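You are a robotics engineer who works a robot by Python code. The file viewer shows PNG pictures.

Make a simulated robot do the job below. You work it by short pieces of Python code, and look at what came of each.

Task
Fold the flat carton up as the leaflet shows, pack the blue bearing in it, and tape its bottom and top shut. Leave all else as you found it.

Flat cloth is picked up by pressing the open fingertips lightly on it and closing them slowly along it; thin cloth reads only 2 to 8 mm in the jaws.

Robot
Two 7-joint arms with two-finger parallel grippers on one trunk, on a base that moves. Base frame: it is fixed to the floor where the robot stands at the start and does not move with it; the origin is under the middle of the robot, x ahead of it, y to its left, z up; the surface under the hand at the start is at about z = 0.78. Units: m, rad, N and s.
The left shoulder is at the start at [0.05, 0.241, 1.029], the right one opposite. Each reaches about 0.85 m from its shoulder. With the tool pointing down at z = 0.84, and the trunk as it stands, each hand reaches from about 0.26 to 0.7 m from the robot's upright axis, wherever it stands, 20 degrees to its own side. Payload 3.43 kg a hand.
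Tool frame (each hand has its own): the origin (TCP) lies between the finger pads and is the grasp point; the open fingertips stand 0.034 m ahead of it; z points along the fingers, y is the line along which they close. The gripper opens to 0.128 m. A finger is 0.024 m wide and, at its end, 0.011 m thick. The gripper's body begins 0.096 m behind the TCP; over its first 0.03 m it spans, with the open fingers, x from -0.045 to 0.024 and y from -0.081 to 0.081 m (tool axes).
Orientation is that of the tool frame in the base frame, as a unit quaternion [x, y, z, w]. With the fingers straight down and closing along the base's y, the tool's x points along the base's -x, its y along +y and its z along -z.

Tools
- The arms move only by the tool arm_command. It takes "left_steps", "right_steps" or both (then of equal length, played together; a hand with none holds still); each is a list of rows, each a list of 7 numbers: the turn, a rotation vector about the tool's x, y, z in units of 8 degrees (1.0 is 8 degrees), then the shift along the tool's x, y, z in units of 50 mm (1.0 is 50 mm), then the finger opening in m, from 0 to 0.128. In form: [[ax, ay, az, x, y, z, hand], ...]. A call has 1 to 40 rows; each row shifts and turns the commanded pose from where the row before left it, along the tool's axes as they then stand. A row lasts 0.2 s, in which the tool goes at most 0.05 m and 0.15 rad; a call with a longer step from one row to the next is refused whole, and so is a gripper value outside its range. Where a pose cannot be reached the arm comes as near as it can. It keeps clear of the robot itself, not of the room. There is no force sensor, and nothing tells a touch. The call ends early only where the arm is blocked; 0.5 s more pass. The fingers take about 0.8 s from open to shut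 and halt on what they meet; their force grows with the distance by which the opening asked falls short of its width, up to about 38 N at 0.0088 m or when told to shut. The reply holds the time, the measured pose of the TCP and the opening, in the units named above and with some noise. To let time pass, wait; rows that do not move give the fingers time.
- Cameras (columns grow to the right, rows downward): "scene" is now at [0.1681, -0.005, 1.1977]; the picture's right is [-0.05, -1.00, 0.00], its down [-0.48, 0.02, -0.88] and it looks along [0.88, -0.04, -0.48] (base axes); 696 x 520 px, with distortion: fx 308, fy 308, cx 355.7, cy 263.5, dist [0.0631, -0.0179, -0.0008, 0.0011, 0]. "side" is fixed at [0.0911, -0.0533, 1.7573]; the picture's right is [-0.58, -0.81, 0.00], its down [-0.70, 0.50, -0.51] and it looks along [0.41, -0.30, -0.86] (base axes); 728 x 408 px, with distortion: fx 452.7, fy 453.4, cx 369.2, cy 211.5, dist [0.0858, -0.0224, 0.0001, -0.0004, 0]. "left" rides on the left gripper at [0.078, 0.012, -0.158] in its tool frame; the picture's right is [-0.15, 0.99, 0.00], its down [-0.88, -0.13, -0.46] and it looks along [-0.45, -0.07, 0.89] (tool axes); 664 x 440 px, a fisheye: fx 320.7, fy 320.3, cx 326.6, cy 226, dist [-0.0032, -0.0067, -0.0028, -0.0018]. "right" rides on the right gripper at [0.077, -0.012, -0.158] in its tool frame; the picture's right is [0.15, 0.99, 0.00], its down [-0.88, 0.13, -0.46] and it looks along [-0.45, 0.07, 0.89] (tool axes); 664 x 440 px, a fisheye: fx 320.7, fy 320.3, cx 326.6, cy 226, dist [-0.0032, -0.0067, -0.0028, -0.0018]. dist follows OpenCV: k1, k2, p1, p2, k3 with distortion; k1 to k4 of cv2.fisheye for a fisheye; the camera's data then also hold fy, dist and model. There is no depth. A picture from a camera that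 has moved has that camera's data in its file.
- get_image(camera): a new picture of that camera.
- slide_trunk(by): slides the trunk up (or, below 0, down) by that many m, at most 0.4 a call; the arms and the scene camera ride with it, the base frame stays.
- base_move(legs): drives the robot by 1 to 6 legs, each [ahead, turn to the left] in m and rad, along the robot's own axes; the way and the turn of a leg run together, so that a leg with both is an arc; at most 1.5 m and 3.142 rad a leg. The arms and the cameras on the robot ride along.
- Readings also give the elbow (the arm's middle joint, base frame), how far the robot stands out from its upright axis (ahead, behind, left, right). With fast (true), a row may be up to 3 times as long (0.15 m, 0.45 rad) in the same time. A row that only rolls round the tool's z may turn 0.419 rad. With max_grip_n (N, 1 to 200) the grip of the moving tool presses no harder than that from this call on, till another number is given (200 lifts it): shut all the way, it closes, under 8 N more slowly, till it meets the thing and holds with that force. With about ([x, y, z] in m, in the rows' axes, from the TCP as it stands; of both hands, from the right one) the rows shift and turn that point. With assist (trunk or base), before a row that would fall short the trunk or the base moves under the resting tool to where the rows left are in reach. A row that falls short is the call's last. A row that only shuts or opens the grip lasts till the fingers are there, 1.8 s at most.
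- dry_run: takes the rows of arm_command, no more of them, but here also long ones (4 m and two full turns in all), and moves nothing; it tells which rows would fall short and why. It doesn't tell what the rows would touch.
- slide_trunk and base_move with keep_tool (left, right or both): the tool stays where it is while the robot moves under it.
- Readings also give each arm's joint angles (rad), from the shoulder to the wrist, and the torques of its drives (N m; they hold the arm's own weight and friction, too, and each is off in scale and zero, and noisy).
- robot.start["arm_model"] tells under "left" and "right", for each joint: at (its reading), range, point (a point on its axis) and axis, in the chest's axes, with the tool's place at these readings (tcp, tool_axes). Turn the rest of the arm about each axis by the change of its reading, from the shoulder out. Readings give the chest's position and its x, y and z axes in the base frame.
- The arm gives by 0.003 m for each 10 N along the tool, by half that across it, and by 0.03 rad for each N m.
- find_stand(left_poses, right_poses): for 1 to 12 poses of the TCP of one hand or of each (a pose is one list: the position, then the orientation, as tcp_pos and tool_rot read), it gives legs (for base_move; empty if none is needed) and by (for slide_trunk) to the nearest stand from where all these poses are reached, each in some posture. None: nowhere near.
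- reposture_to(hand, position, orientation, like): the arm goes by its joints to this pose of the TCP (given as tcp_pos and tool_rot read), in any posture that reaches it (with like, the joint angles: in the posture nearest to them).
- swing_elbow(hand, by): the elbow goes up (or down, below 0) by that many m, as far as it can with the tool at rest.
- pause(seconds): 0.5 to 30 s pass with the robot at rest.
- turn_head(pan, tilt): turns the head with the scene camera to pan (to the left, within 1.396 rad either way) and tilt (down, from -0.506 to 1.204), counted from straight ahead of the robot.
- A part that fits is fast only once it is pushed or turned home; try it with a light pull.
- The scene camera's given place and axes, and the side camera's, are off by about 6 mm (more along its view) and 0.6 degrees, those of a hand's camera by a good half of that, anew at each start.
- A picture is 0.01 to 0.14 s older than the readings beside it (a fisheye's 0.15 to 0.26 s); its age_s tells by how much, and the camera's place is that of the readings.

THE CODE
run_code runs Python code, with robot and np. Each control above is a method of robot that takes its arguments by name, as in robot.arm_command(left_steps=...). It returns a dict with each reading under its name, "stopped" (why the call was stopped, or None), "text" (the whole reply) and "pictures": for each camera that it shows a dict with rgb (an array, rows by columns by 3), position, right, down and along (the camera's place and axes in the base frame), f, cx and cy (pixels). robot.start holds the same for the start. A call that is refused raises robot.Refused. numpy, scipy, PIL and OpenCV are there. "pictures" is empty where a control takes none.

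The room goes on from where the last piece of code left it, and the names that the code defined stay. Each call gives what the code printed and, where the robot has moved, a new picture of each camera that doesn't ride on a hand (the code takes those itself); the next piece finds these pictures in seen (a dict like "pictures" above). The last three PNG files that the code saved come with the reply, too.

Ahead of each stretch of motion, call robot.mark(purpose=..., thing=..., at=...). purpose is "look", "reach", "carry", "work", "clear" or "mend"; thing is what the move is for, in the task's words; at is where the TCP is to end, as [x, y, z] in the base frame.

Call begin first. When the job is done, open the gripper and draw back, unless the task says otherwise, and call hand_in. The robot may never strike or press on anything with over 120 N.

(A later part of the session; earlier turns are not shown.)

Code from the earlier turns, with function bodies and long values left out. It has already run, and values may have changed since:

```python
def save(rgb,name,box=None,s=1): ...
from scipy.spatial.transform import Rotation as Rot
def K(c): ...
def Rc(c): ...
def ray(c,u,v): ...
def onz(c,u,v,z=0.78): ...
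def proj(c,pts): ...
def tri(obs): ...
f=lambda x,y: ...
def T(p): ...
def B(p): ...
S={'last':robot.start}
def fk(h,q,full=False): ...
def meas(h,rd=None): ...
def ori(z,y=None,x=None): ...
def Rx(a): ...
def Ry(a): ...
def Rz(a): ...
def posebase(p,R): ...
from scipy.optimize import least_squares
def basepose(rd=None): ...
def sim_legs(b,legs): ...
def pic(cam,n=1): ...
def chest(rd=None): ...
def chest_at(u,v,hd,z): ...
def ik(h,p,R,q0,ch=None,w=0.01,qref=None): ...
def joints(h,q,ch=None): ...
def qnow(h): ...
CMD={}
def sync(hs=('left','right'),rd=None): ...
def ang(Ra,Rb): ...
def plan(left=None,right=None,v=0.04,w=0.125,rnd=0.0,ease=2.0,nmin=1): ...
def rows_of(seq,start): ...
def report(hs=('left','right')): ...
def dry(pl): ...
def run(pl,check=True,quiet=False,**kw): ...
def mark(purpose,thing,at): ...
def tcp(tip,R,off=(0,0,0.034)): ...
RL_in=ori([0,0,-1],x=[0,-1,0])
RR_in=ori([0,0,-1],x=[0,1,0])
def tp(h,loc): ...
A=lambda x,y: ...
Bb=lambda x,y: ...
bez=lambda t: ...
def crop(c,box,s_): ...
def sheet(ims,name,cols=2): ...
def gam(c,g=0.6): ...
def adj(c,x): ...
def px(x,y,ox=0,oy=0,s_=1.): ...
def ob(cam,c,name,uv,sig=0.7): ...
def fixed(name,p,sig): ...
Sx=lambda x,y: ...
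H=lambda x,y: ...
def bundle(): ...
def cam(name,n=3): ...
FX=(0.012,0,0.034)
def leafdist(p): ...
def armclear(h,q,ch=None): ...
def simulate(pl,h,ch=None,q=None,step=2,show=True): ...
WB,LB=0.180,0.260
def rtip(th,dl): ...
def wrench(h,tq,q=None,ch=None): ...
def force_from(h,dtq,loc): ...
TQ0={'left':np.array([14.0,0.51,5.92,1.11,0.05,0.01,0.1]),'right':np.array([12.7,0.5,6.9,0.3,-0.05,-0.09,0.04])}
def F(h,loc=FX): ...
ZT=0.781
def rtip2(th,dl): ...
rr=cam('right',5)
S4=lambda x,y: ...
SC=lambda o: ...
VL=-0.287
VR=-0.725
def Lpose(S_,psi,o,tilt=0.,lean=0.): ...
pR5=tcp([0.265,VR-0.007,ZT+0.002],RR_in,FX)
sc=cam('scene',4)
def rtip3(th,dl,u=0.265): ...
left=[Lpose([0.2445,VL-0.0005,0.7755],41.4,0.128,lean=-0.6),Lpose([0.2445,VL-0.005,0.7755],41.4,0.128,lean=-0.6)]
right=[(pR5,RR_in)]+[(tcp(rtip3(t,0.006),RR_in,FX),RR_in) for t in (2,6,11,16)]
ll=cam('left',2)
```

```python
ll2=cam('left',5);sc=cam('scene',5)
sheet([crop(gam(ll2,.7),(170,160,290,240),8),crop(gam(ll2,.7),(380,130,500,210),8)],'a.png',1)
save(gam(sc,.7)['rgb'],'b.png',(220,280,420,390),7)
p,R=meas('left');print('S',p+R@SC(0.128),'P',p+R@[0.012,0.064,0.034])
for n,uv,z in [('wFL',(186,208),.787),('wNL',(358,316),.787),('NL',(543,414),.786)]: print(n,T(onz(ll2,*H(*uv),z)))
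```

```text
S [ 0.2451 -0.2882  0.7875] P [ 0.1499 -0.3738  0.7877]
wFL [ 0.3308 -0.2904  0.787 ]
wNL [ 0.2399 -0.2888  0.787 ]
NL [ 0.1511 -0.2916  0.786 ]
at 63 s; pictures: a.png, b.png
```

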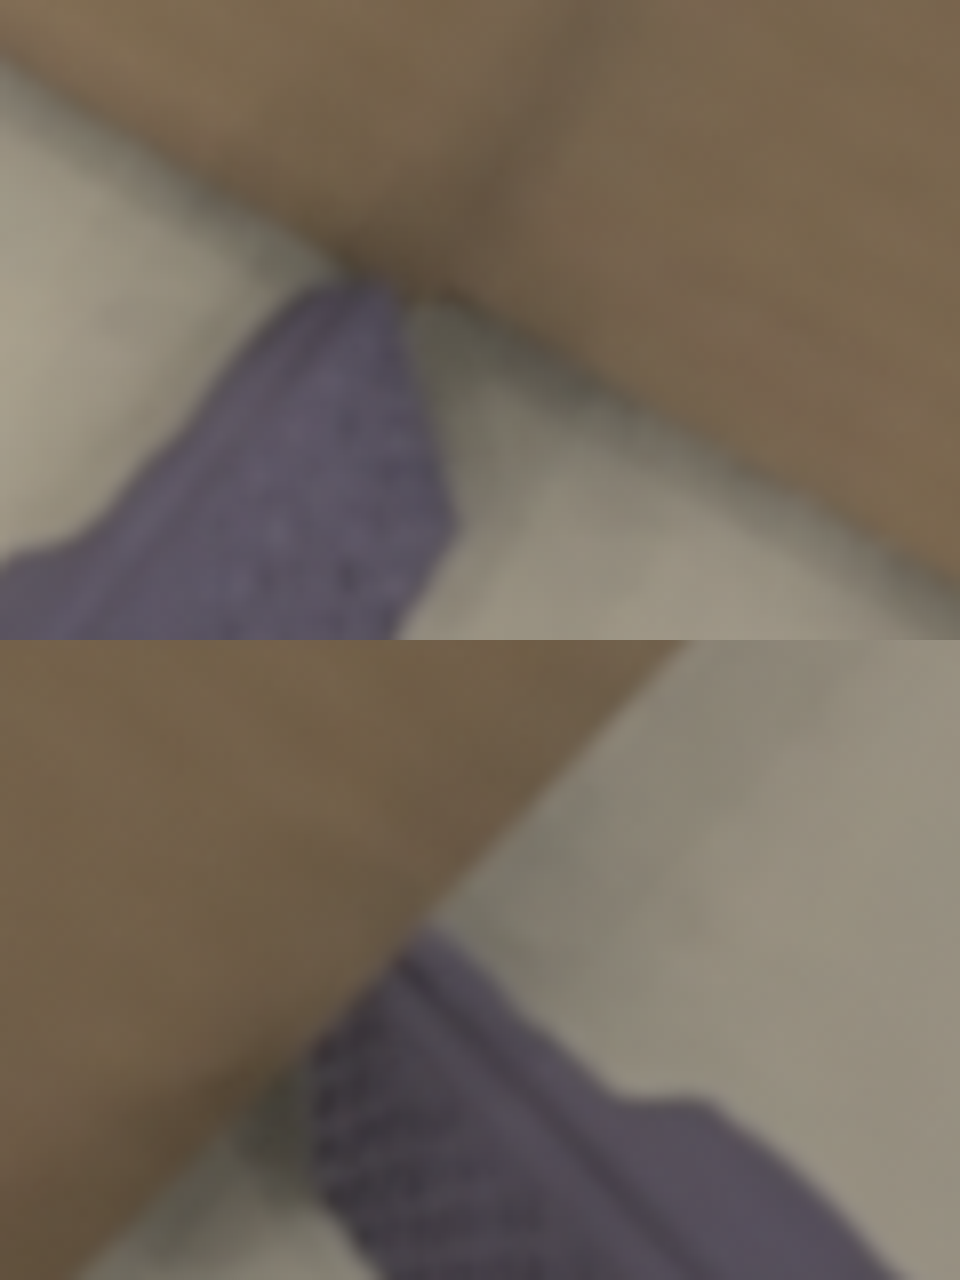

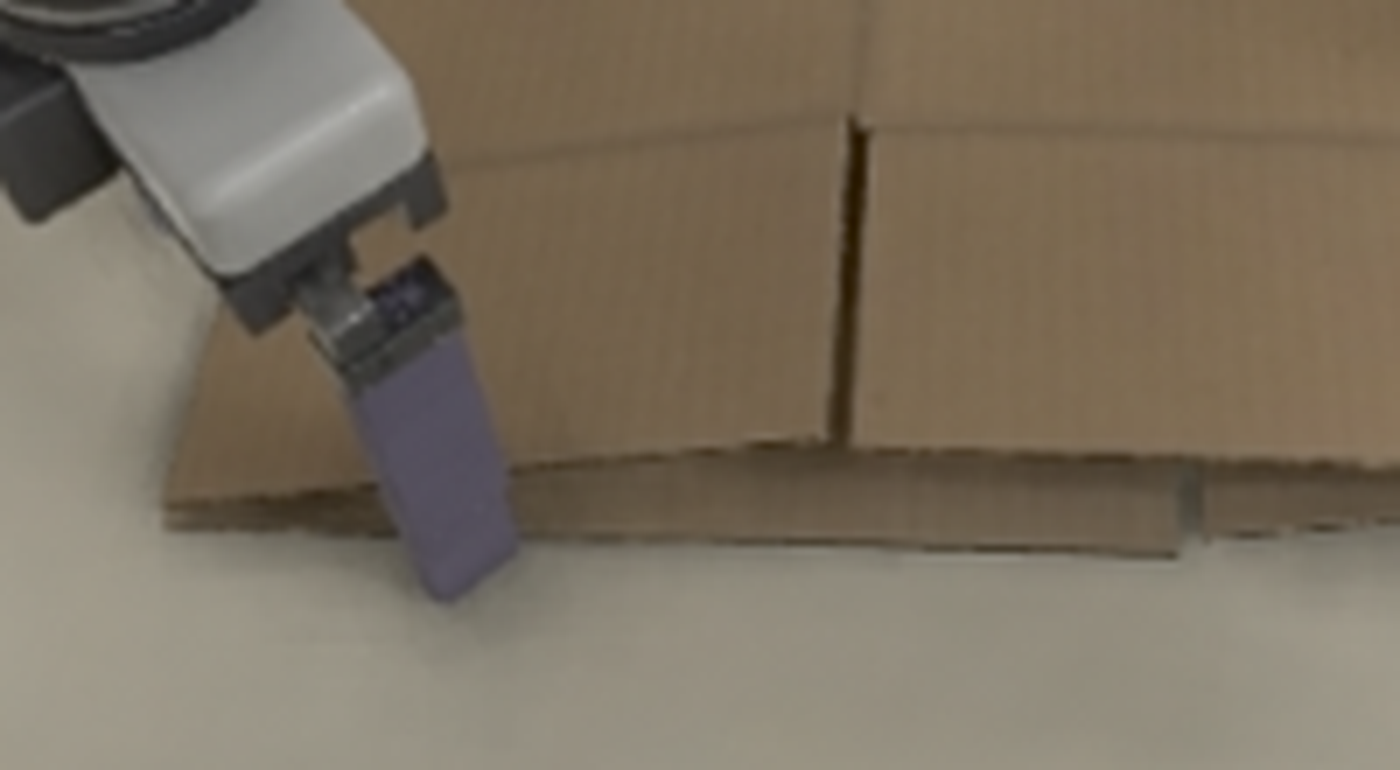

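```python
ths=[21,26,32,38,44,50];psis=[41.4,33,24,14,5,-2];zs=[0.779,0.780,0.780,0.780,0.780,0.780]
left=[Lpose([0.2455,VL-0.004,z],ps,0.128,lean=-0.6) for ps,z in zip(psis,zs)]
right=[(tcp(rtip3(t,dl),RR_in,FX),RR_in) for t,dl in zip(ths,[0.005,0.004,0.003,0.002,0.001,0.0])]
mark('work','flat carton',right[-1][0])
run(plan(left=left,right=right,v=0.012,w=0.07))
print(F('left',(0,0,0.034)),F('right'))
ll=cam('left',2);save(gam(ll,.7)['rgb'],'b.png',None,1.6)
rr=cam('right',2);save(gam(rr,.7)['rgb'],'c.png',None,1.6)
```

```text
left p [ 0.1831 -0.2739  0.8179] err mm [0.8 2.9 3.2] rot [ 0.7 -0.2  1.2] open 0.1277 
   q [1.553, 0.831, -1.866, 1.922, -1.691, 1.302, -0.492] elbow [ 0.034 -0.032  1.139] tq [11.93, -3.13, 6.67, 2.76, 0.58, -1.33, -0.32]
right p [ 0.2665 -0.6749  0.9475] err mm [ 1.5 -2.8 -0.1] rot [-0.5  0.1 -0.2] open 0.0302 
   q [1.553, 0.672, -1.436, 1.628, -1.583, 1.705, -0.595] elbow [ 0.081 -0.907  1.146] tq [11.92, -2.94, 6.89, 0.24, 0.84, -0.88, -0.13]
t 65.7 chest [-0.2301 -0.4932  1.1488]
[ 1.324  -7.0911 -2.1834] [ 1.6495  6.7492 -3.4059]
at 66 s; pictures: scene, side, b.png, c.png
```

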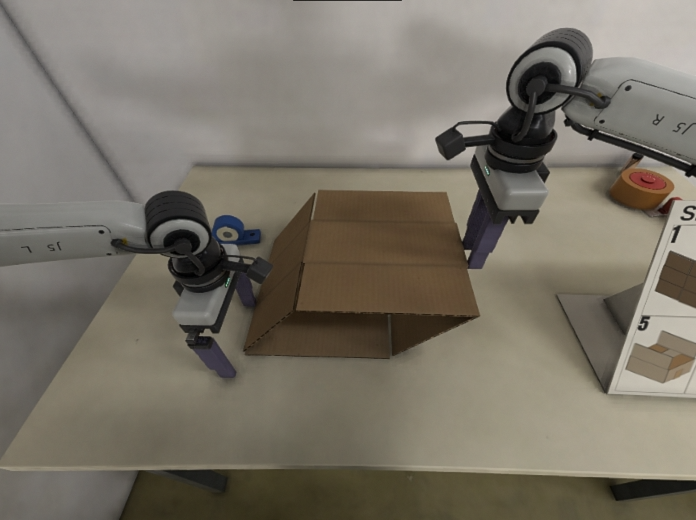

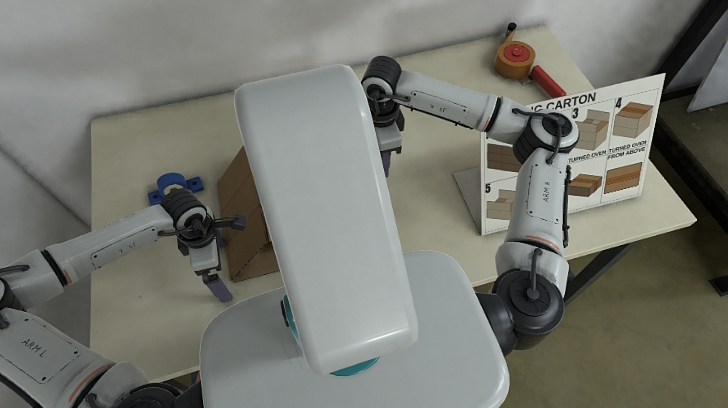

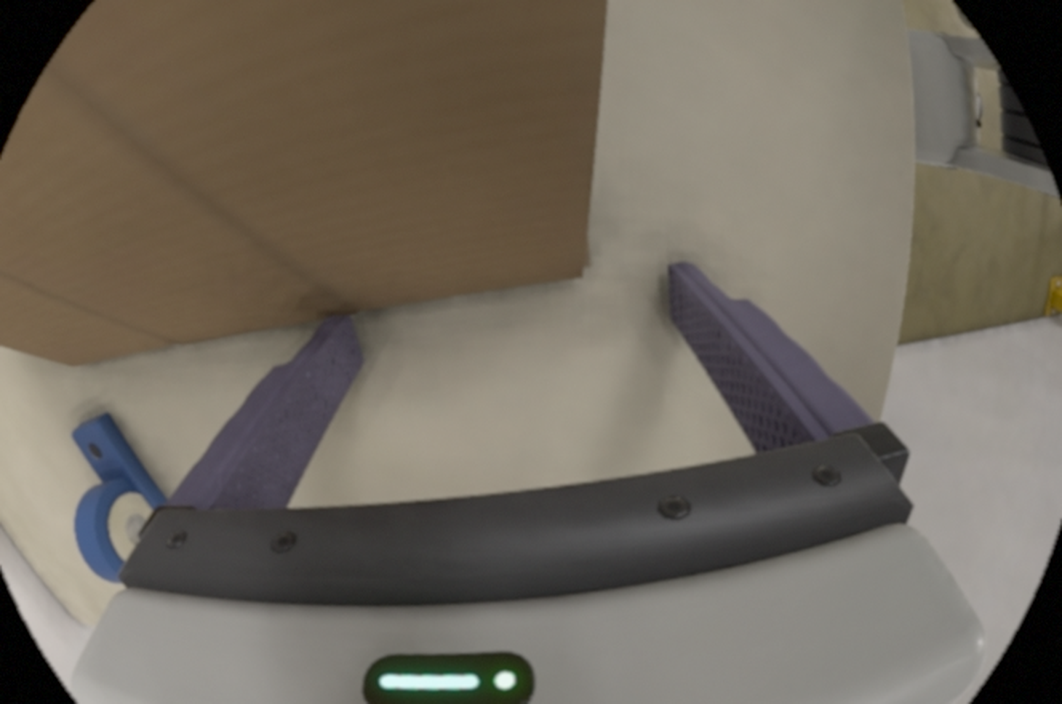

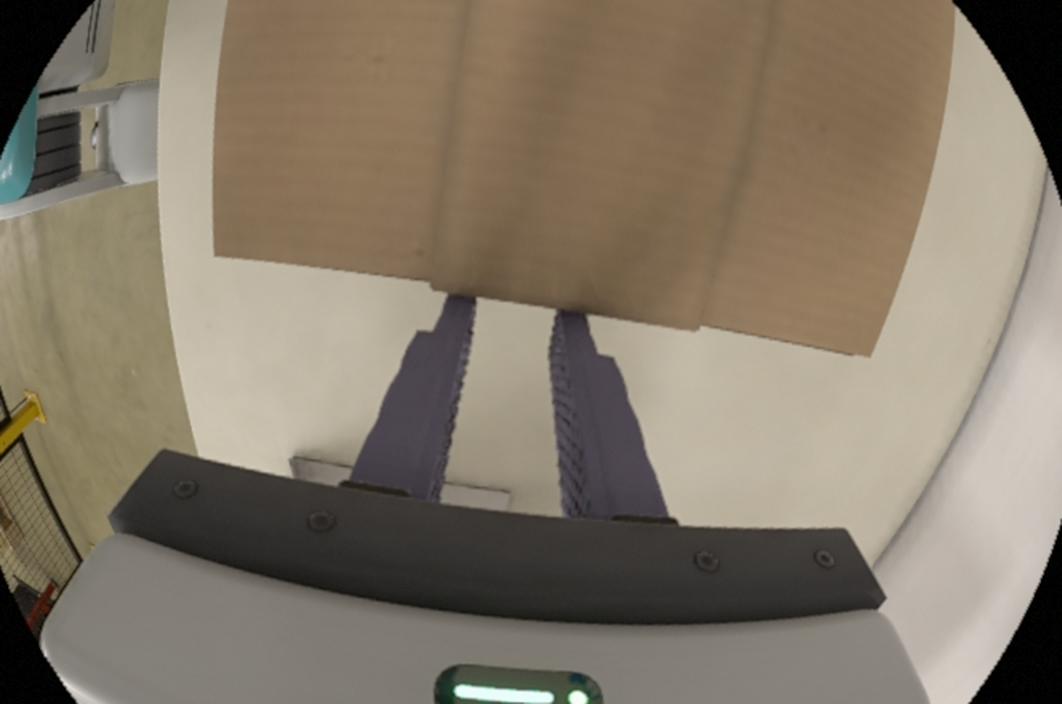

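```python
HL=np.array([-0.2875,0.784]);HR=np.array([-0.2875-0.258,0.784])
def rt(th):
    t=np.deg2rad(th);drop=np.interp(th,[50,60,85],[0.009,0.010,0.026])
    if th<=90: v=HR[0]-WB*np.cos(t)-0.003*np.sin(t);z=HR[1]+WB*np.sin(t)-drop
    else: s_=WB-0.026;v=HR[0]-s_*np.cos(t)-0.003*np.sin(t);z=HR[1]+s_*np.sin(t)-0.003*np.cos(t)
    return np.array([0.265,v+0.003,z])
def lt(th):
    t=np.deg2rad(th);ph=np.clip((th-52)*0.9,0,70);z=0.7815+0.024*np.sin(np.deg2rad(ph))
    s_=max(0,(z-HL[1]-0.003*np.cos(t))/np.sin(t))
    return Lpose([0.2455,HL[0]-s_*np.cos(t)+0.003*np.sin(t)-np.interp(th,[50,80],[0.005,0.002]),z],-2,0.128,tilt=ph)
print(rt(50),CMD['right'][0]+RR_in@FX,lt(50)[0],CMD['left'][0],lt(120)[1][:,2])
ths=np.arange(57,121,7.0)
pl=plan(left=[lt(t) for t in ths],right=[(tcp(rt(t),RR_in,FX),RR_in) for t in ths],v=0.016,w=0.08)
simulate(pl,'left',step=6);print(dry(pl))
```

```text
[ 0.265  -0.6605  0.9129] [ 0.265  -0.6601  0.9136] [ 0.182  -0.276   0.8155] [ 0.1823 -0.2768  0.8147] [ 0.     -0.8763 -0.4818]
0 [ 1.54  0.85 -1.86  1.92 -1.68  1.27 -0.54] 0.0 0.0 leaf 0.613 elbow [ 0.03  -0.027  1.137]
6 [ 1.4   1.12 -1.75  1.86 -1.36  1.   -1.02] 0.0 0.0 leaf 0.724 elbow [-0.041  0.023  1.119]
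12 [ 1.08  1.2  -1.56  1.59 -0.75  0.99 -1.72] 0.0 0.0 leaf 0.76 elbow [-0.073  0.032  1.087]
15 [ 0.96  1.16 -1.49  1.44 -0.53  1.09 -1.95] 0.0 0.0 leaf 0.76 elbow [-0.072  0.027  1.069]
every row is in reach
at 66 s; pictures: scene, side
```

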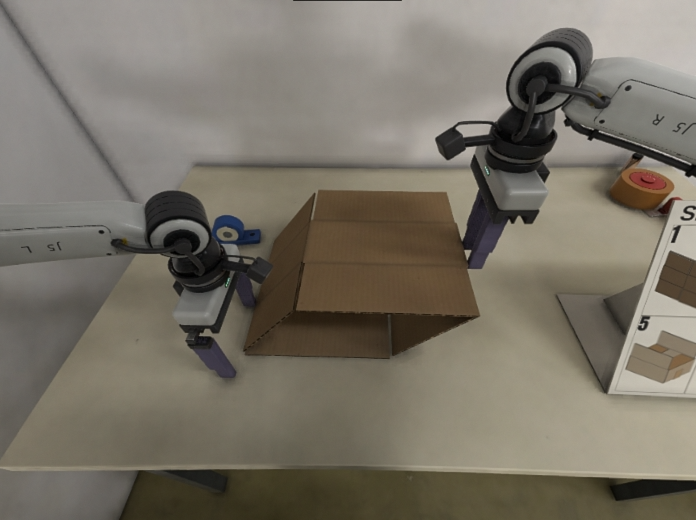

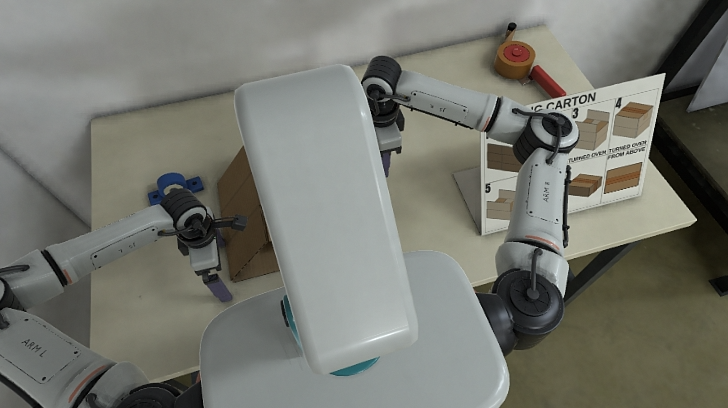

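```python
ths=np.arange(57,93,7.0)
mark('work','flat carton',tcp(rt(92),RR_in,FX))
run(plan(left=[lt(t) for t in ths],right=[(tcp(rt(t),RR_in,FX),RR_in) for t in ths],v=0.016,w=0.08))
print(F('right'))
ll=cam('left',2);save(gam(ll,.7)['rgb'],'b.png',None,1.6)
rr=cam('right',2);save(gam(rr,.7)['rgb'],'c.png',None,1.6)
```

```text
left p [ 0.183  -0.2532  0.8162] err mm [1.  1.4 1.4] rot [ 0.1 -0.2  0.4] open 0.1277 
   q [1.328, 1.183, -1.724, 1.778, -1.112, 0.929, -1.302] elbow [-0.058  0.029  1.115] tq [9.86, 1.21, 6.07, 2.92, 0.71, -0.37, 0.04]
right p [ 0.2649 -0.5521  0.9705] err mm [-0.1  0.  -1.5] rot [-0.3  0.1  0.1] open 0.0302 
   q [1.613, 0.34, -1.445, 1.461, -1.546, 1.721, -0.429] elbow [ 0.127 -0.813  1.166] tq [13.97, -0.85, 7.06, -0.1, 0.05, -0.37, -0.01]
t 68.1 chest [-0.2303 -0.4929  1.1493]
[1.3671 2.7505 0.8019]
at 68 s; pictures: scene, side, b.png, c.png
```

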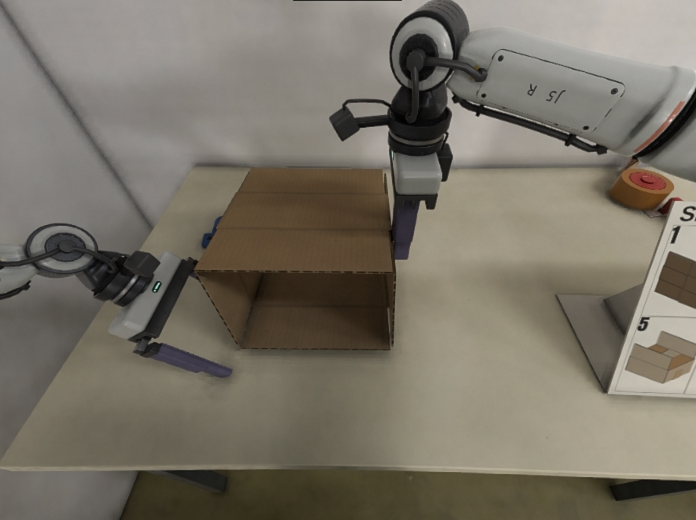

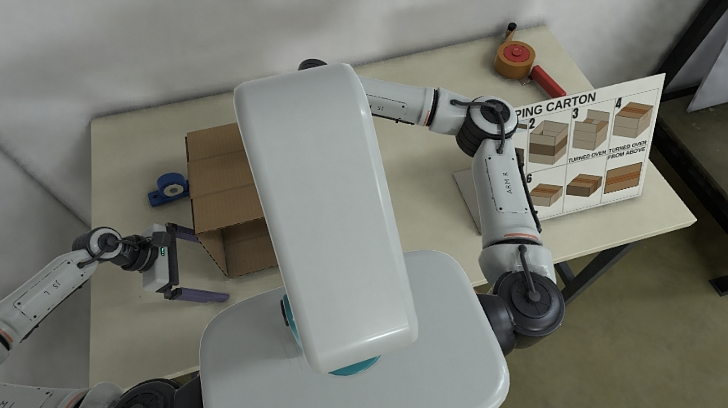

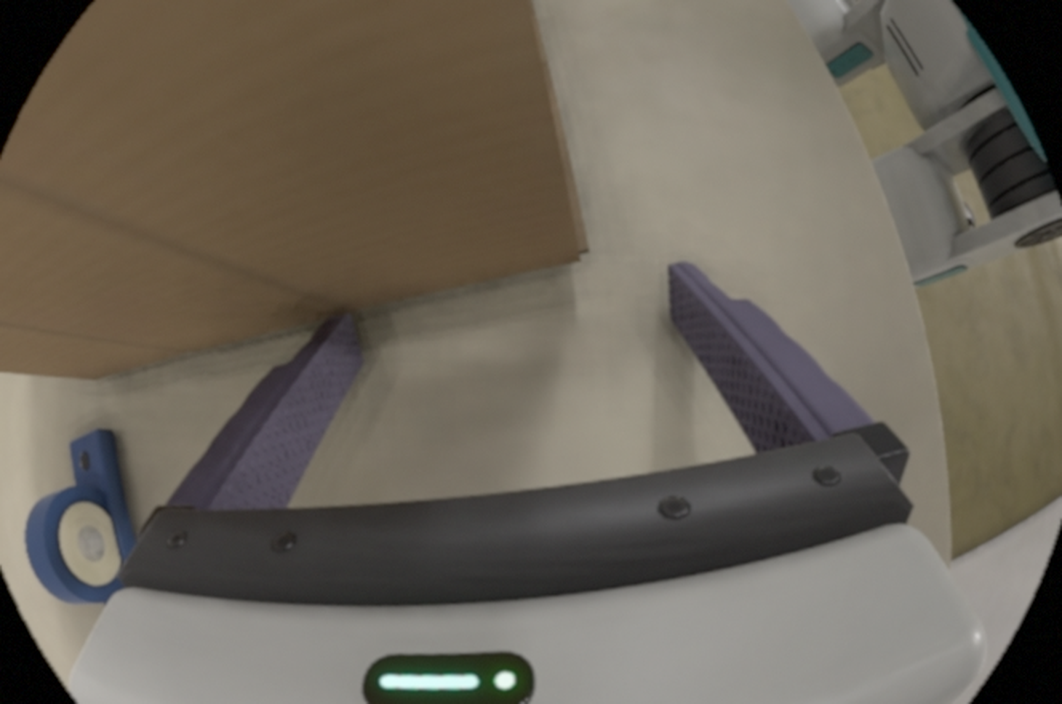

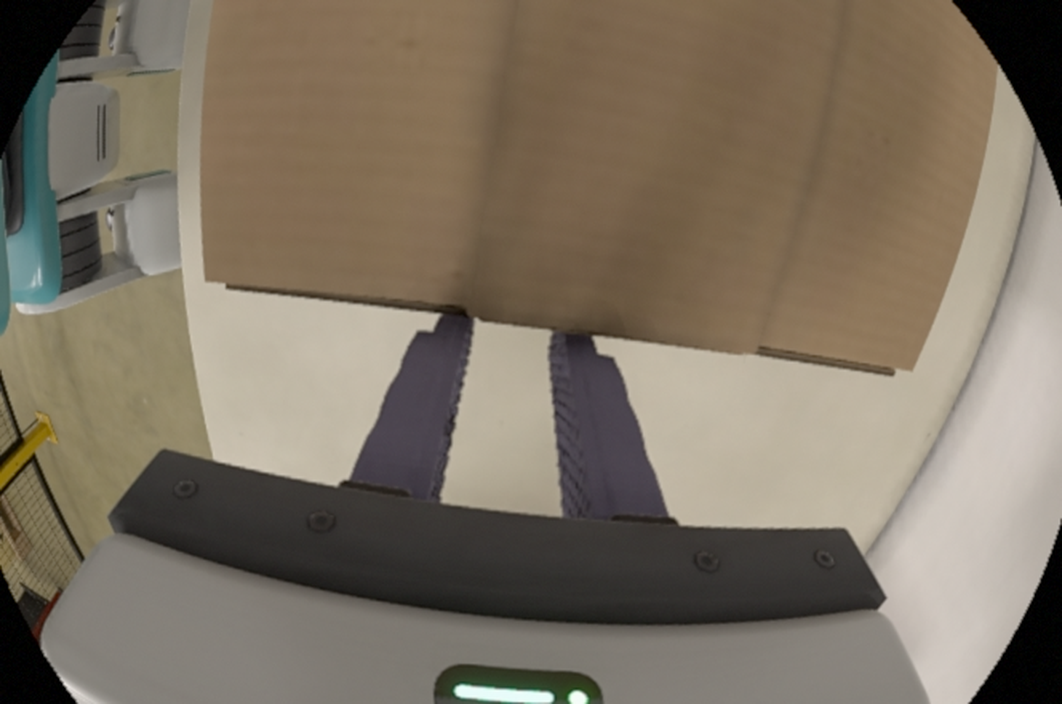

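```python
sc=cam('scene',5);ll=cam('left',4);rr=cam('right',4)
save(gam(sc,.7)['rgb'],'a.png',(180,155,430,375),5.6)
```

```text
at 68 s; pictures: a.png
```

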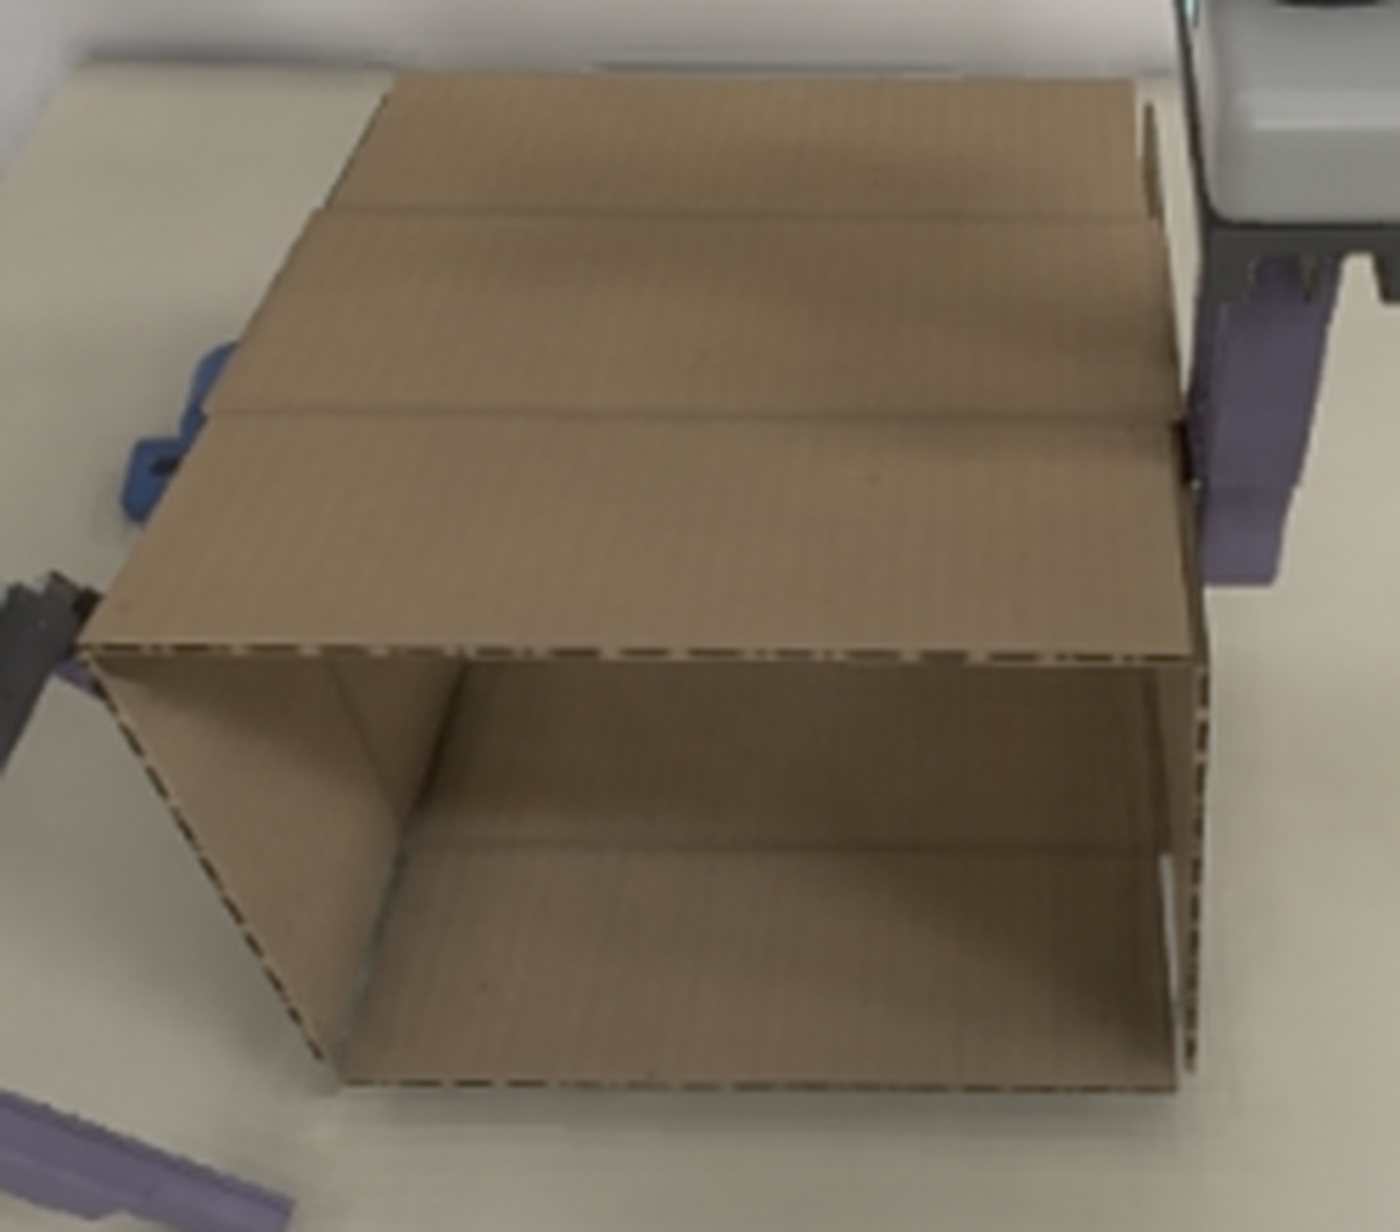

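```python
Q=lambda x,y:px(x,y,180,155,5.6)
# box frame: x along the tube (u), y to the left, z up; sh = shear (deg past square)
def tube_pts(x):
    c=x[:3];R=Rot.from_rotvec(x[3:6]).as_matrix();sh=x[6];L,W,Hh,Fl=x[7:11]
    def pt(a,b,d): return c+R@np.array([a,b+d*np.sin(sh),d*np.cos(sh)])
    return pt,L,W,Hh,Fl
def obs_list(x):
    pt,L,W,Hh,Fl=tube_pts(x);e=Hh/2+Fl
    return [(sc,pt(-e,L/2-.004,W/2),Q(80,644)),(sc,pt(-e,-L/2+.004,W/2),Q(1191,655)),(sc,pt(e,L/2-.004,W/2),Q(398,77)),(sc,pt(e,-L/2+.004,W/2),Q(1133,80)),
     (sc,pt(-Hh/2,L/2,W/2),Q(202,410)),(sc,pt(Hh/2,L/2,W/2),Q(315,210)),(sc,pt(-Hh/2,-L/2,W/2),Q(1184,420)),(sc,pt(Hh/2,-L/2,W/2),Q(1160,220)),
     (sc,pt(-e,L/2-.004,-W/2),Q(338,1086)),(sc,pt(-e,-L/2+.004,-W/2),Q(1177,1092)),
     (rr,pt(-e,-L/2+.004,W/2),H(205,281)),(rr,pt(e,-L/2+.004,W/2),H(913,370)),(rr,pt(-Hh/2,-L/2,W/2),H(476,319)),(rr,pt(Hh/2,-L/2,W/2),H(756,354)),
     (ll,pt(-e,L/2-.004,-W/2),H(588,251)),(ll,pt(-e+.004,L/2+.002,-W/2+.006),H(580,260))]
def res(x): return np.concatenate([proj(c,B(p))[0]-uv for c,p,uv in obs_list(x)])
o=least_squares(res,[0.29,-0.415,0.875,0,0,0,0,0.26,0.184,0.104,0.089],loss='soft_l1');print(o.x,np.rad2deg(o.x[3:7]),np.round(o.fun,1))
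for h,locs in(('left',[SC(0.128)]),('right',[(0.012,0.015,0.034),(0.012,-0.015,0.034)])):
    p,R=meas(h)
    for l_ in locs: print(h,p+R@l_,Rot.from_rotvec(o.x[3:6]).inv().apply(p+R@l_-o.x[:3]))
```

```text
[ 0.291  -0.4099  0.8883 -0.0047  0.0865 -0.0031  0.0466  0.2574  0.1879  0.0963  0.0879] [-0.2679  4.9555 -0.1779  2.6679] [ 0.1  0.3 -1.1  1.2  0.2  0.1  0.4  1.4 -0.5 -0.2 -0.9  0.9 -0.9  0.6  0.1  1.3 -0.4  0.3 -2.2  1.4 -1.7  2.6  0.1 -2.1  0.1  1.4  0.8 -0.2 -0.6 -1.5 -1.3
  0.7]
left [ 0.2468 -0.2843  0.7973] [-0.0366  0.1259 -0.094 ]
right [ 0.2798 -0.5403  0.9364] [-0.0148 -0.1307  0.0464]
right [ 0.2498 -0.5403  0.9365] [-0.0447 -0.1308  0.0438]
at 68 s; pictures: none, as the robot has not moved
```

```python
ths=[98,104,110,116,121]
mark('work','flat carton',tcp(rt(121),RR_in,FX))
run(plan(left=[lt(t) for t in ths],right=[(tcp(rt(t)+[0.006*(t-92)/29,0,0],RR_in,FX),RR_in) for t in ths],v=0.014,w=0.08))
print(F('right'))
rr=cam('right',2);save(gam(rr,.7)['rgb'],'c.png',None,1.6)
```

```text
left p [ 0.1821 -0.2389  0.8074] err mm [ 0.1 -0.9  1.4] rot [0.  0.6 0.1] open 0.1277 
   q [1.002, 1.159, -1.553, 1.433, -0.485, 1.093, -1.972] elbow [-0.072  0.027  1.075] tq [9.03, 5.45, 4.39, 2.29, 0.14, 0.15, -0.19]
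right p [ 0.2693 -0.4771  0.9491] err mm [-1.7  0.7 -2.4] rot [-0.3  0.1  0.2] open 0.0302 
   q [1.588, 0.112, -1.475, 1.258, -1.583, 1.676, -0.407] elbow [ 0.136 -0.745  1.159] tq [14.06, -0.6, 6.22, -0.1, 0.01, -0.34, 0.0]
t 70.2 chest [-0.2305 -0.4931  1.1493]
[1.3227 1.9801 0.2534]
at 70 s; pictures: scene, side, c.png
```

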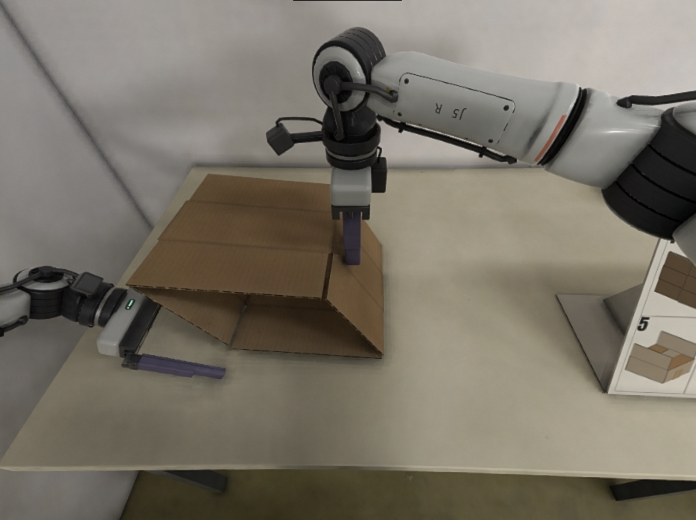

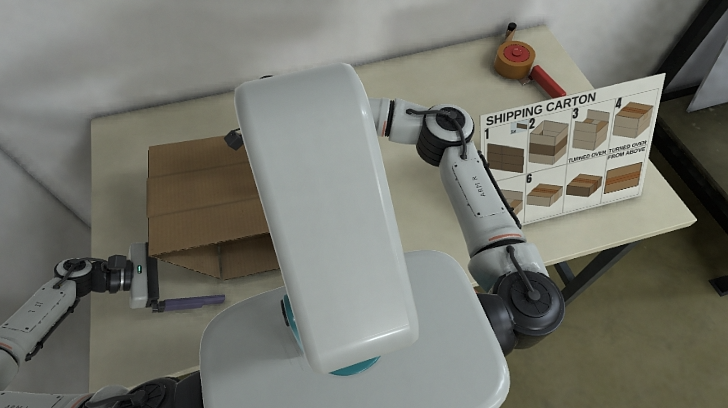

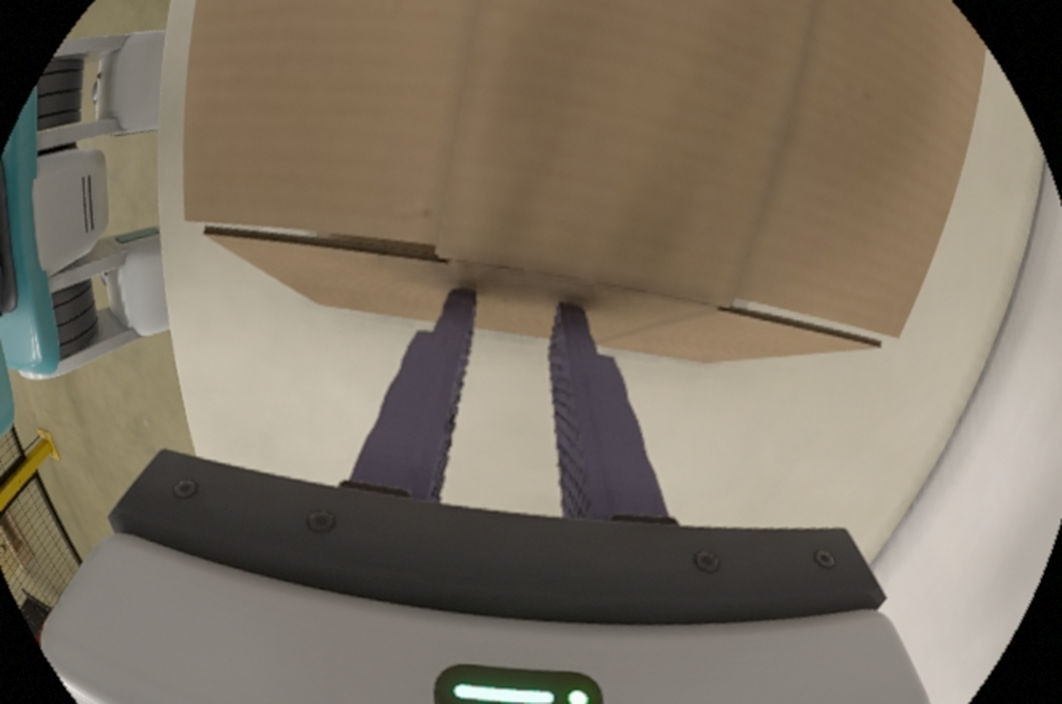

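```python
ths=[114,107,100,93]
mark('work','flat carton',tcp(rt(93),RR_in,FX))
run(plan(right=[(tcp(rt(t)+[0.006,-0.003,0],RR_in,FX),RR_in) for t in ths],v=0.014,w=0.08))
print(F('right'))
rr=cam('right',2);save(gam(rr,.7)['rgb'],'c.png',None,1.6)
ll=cam('left',2);save(gam(ll,.7)['rgb'],'b.png',None,1.6)
```

```text
right p [ 0.2704 -0.5512  0.9719] err mm [-0.6  1.2 -0. ] rot [-0.2 -0.   0.2] open 0.0302 
   q [1.611, 0.332, -1.445, 1.433, -1.55, 1.717, -0.45] elbow [ 0.124 -0.812  1.164] tq [14.36, -0.88, 6.69, -0.43, 0.07, -0.02, -0.07]
t 72.1 chest [-0.2306 -0.493   1.1493]
[1.2685 2.0224 1.1815]
at 72 s; pictures: scene, side, c.png, b.png
```

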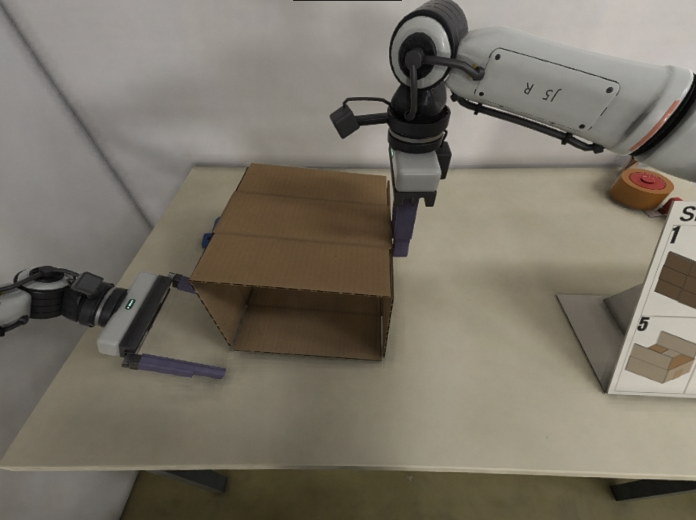

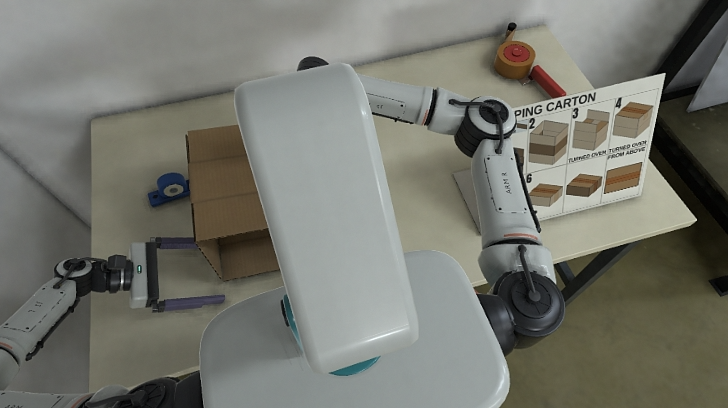

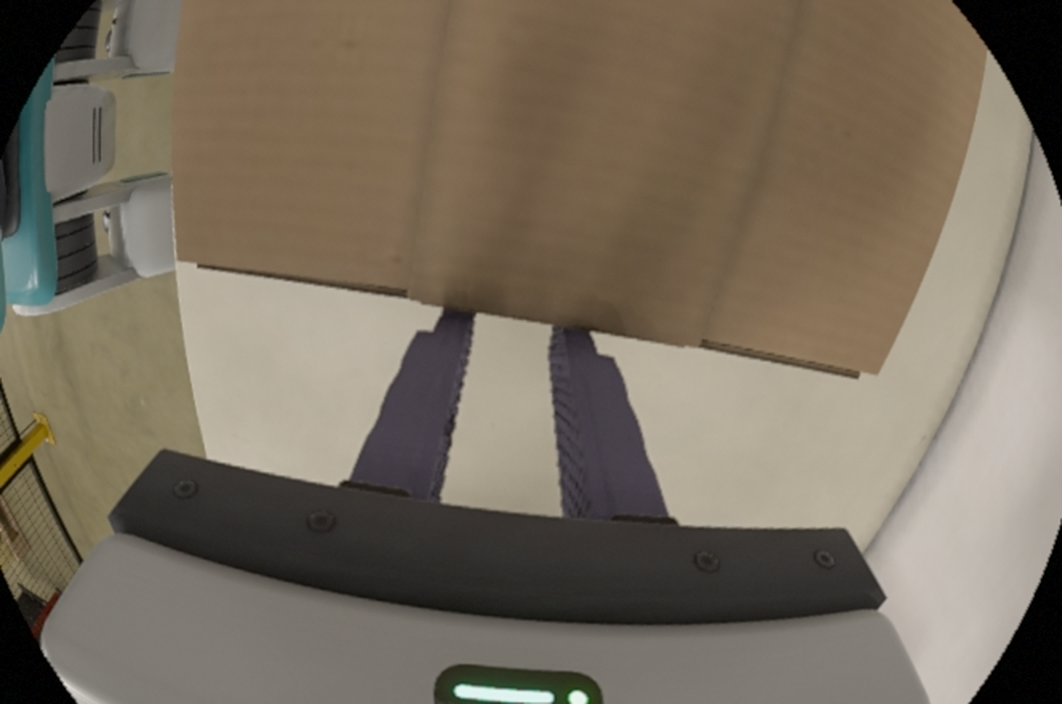

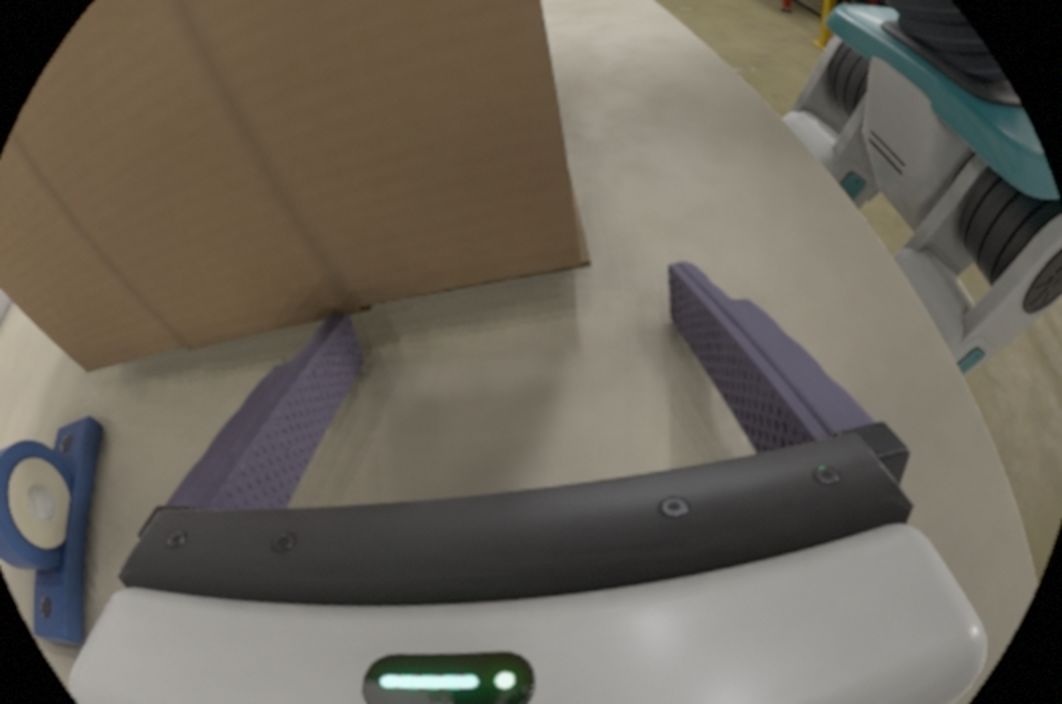

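```python
l_=lt(88)
mark('work','flat carton',tcp(rt(82),RR_in,FX))
run(plan(left=[lt(104),(l_[0]+[0,0.004,0],l_[1],0.128)],right=[(tcp(rt(t)+[0.006,-0.003,0],RR_in,FX),RR_in) for t in (91,83)],v=0.01,w=0.09))
print(F('right'))
rr=cam('right',2);save(gam(rr,.7)['rgb'],'c.png',None,1.6)
ll=cam('left',2);save(gam(ll,.7)['rgb'],'b.png',None,1.6)
```

```text
left p [ 0.1816 -0.253   0.8164] err mm [-0.4 -0.3  1. ] rot [-0.  -0.2 -0. ] open 0.1277 
   q [1.37, 1.171, -1.751, 1.805, -1.187, 0.944, -1.22] elbow [-0.052  0.03   1.12 ] tq [9.23, 1.2, 5.88, 1.96, 0.42, -0.21, 0.18]
right p [ 0.2714 -0.5805  0.9713] err mm [ 0.4  1.9 -0.6] rot [-0.2  0.1  0.2] open 0.0302 
   q [1.609, 0.414, -1.442, 1.485, -1.548, 1.724, -0.482] elbow [ 0.121 -0.835  1.16 ] tq [14.44, -1.12, 6.67, -0.68, -0.01, -0.11, -0.07]
t 74.6 chest [-0.2304 -0.493   1.149 ]
[2.0744 2.487  0.8516]
at 75 s; pictures: scene, side, c.png, b.png
```

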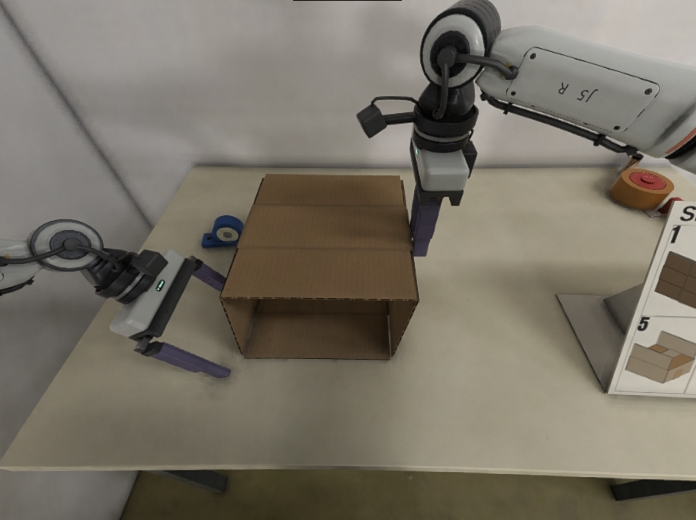

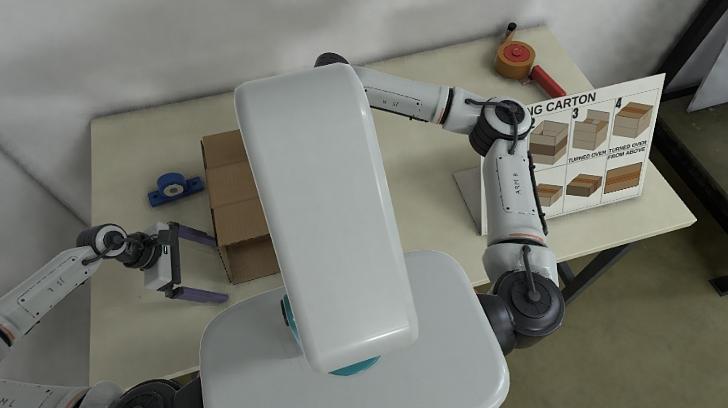

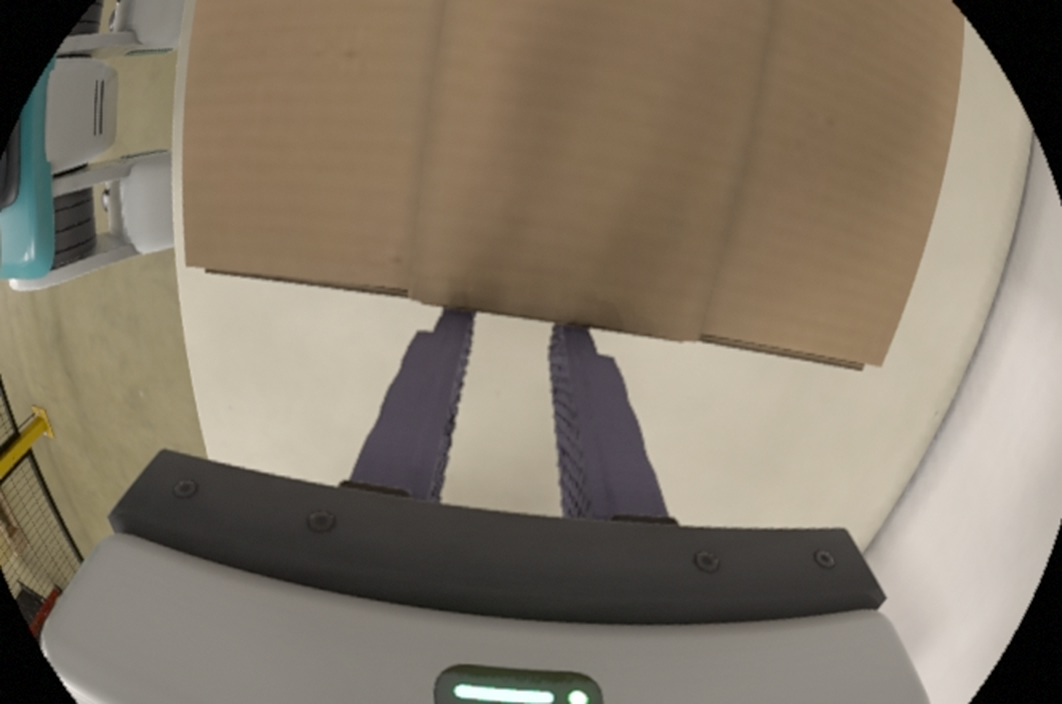

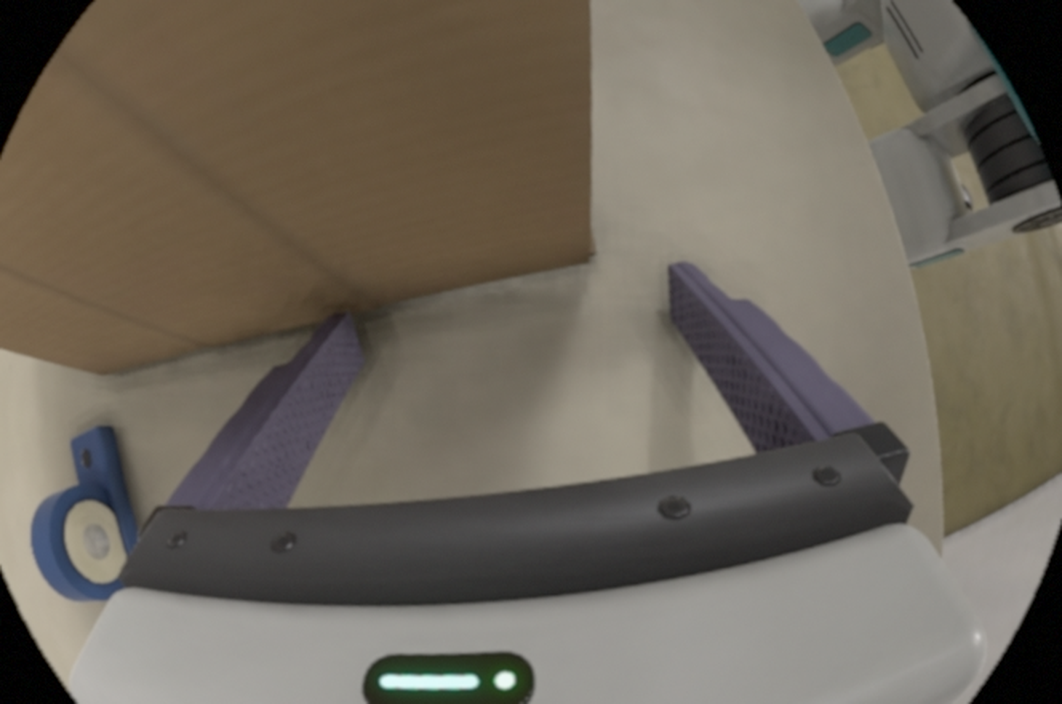

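```python
mark('work','flat carton',tcp(rt(71),RR_in,FX))
run(plan(right=[(tcp(rt(t)+[0.006,-0.003,-0.006],RR_in,FX),RR_in) for t in (77,71)],v=0.012))
rr=cam('right',2);save(gam(rr,.7)['rgb'],'c.png',None,1.6)
sc=cam('scene',4);save(gam(sc,.7)['rgb'],'a.png',(200,155,480,375),5)
```

```text
right p [ 0.2712 -0.6188  0.9644] err mm [ 0.2  0.1 -0.8] rot [-0.2  0.1  0.2] open 0.0302 
   q [1.592, 0.52, -1.44, 1.546, -1.555, 1.716, -0.525] elbow [ 0.107 -0.863  1.157] tq [13.58, -0.94, 6.88, -0.46, 0.02, -0.06, -0.03]
t 75.9 chest [-0.2304 -0.493   1.149 ]
at 76 s; pictures: scene, side, c.png, a.png
```

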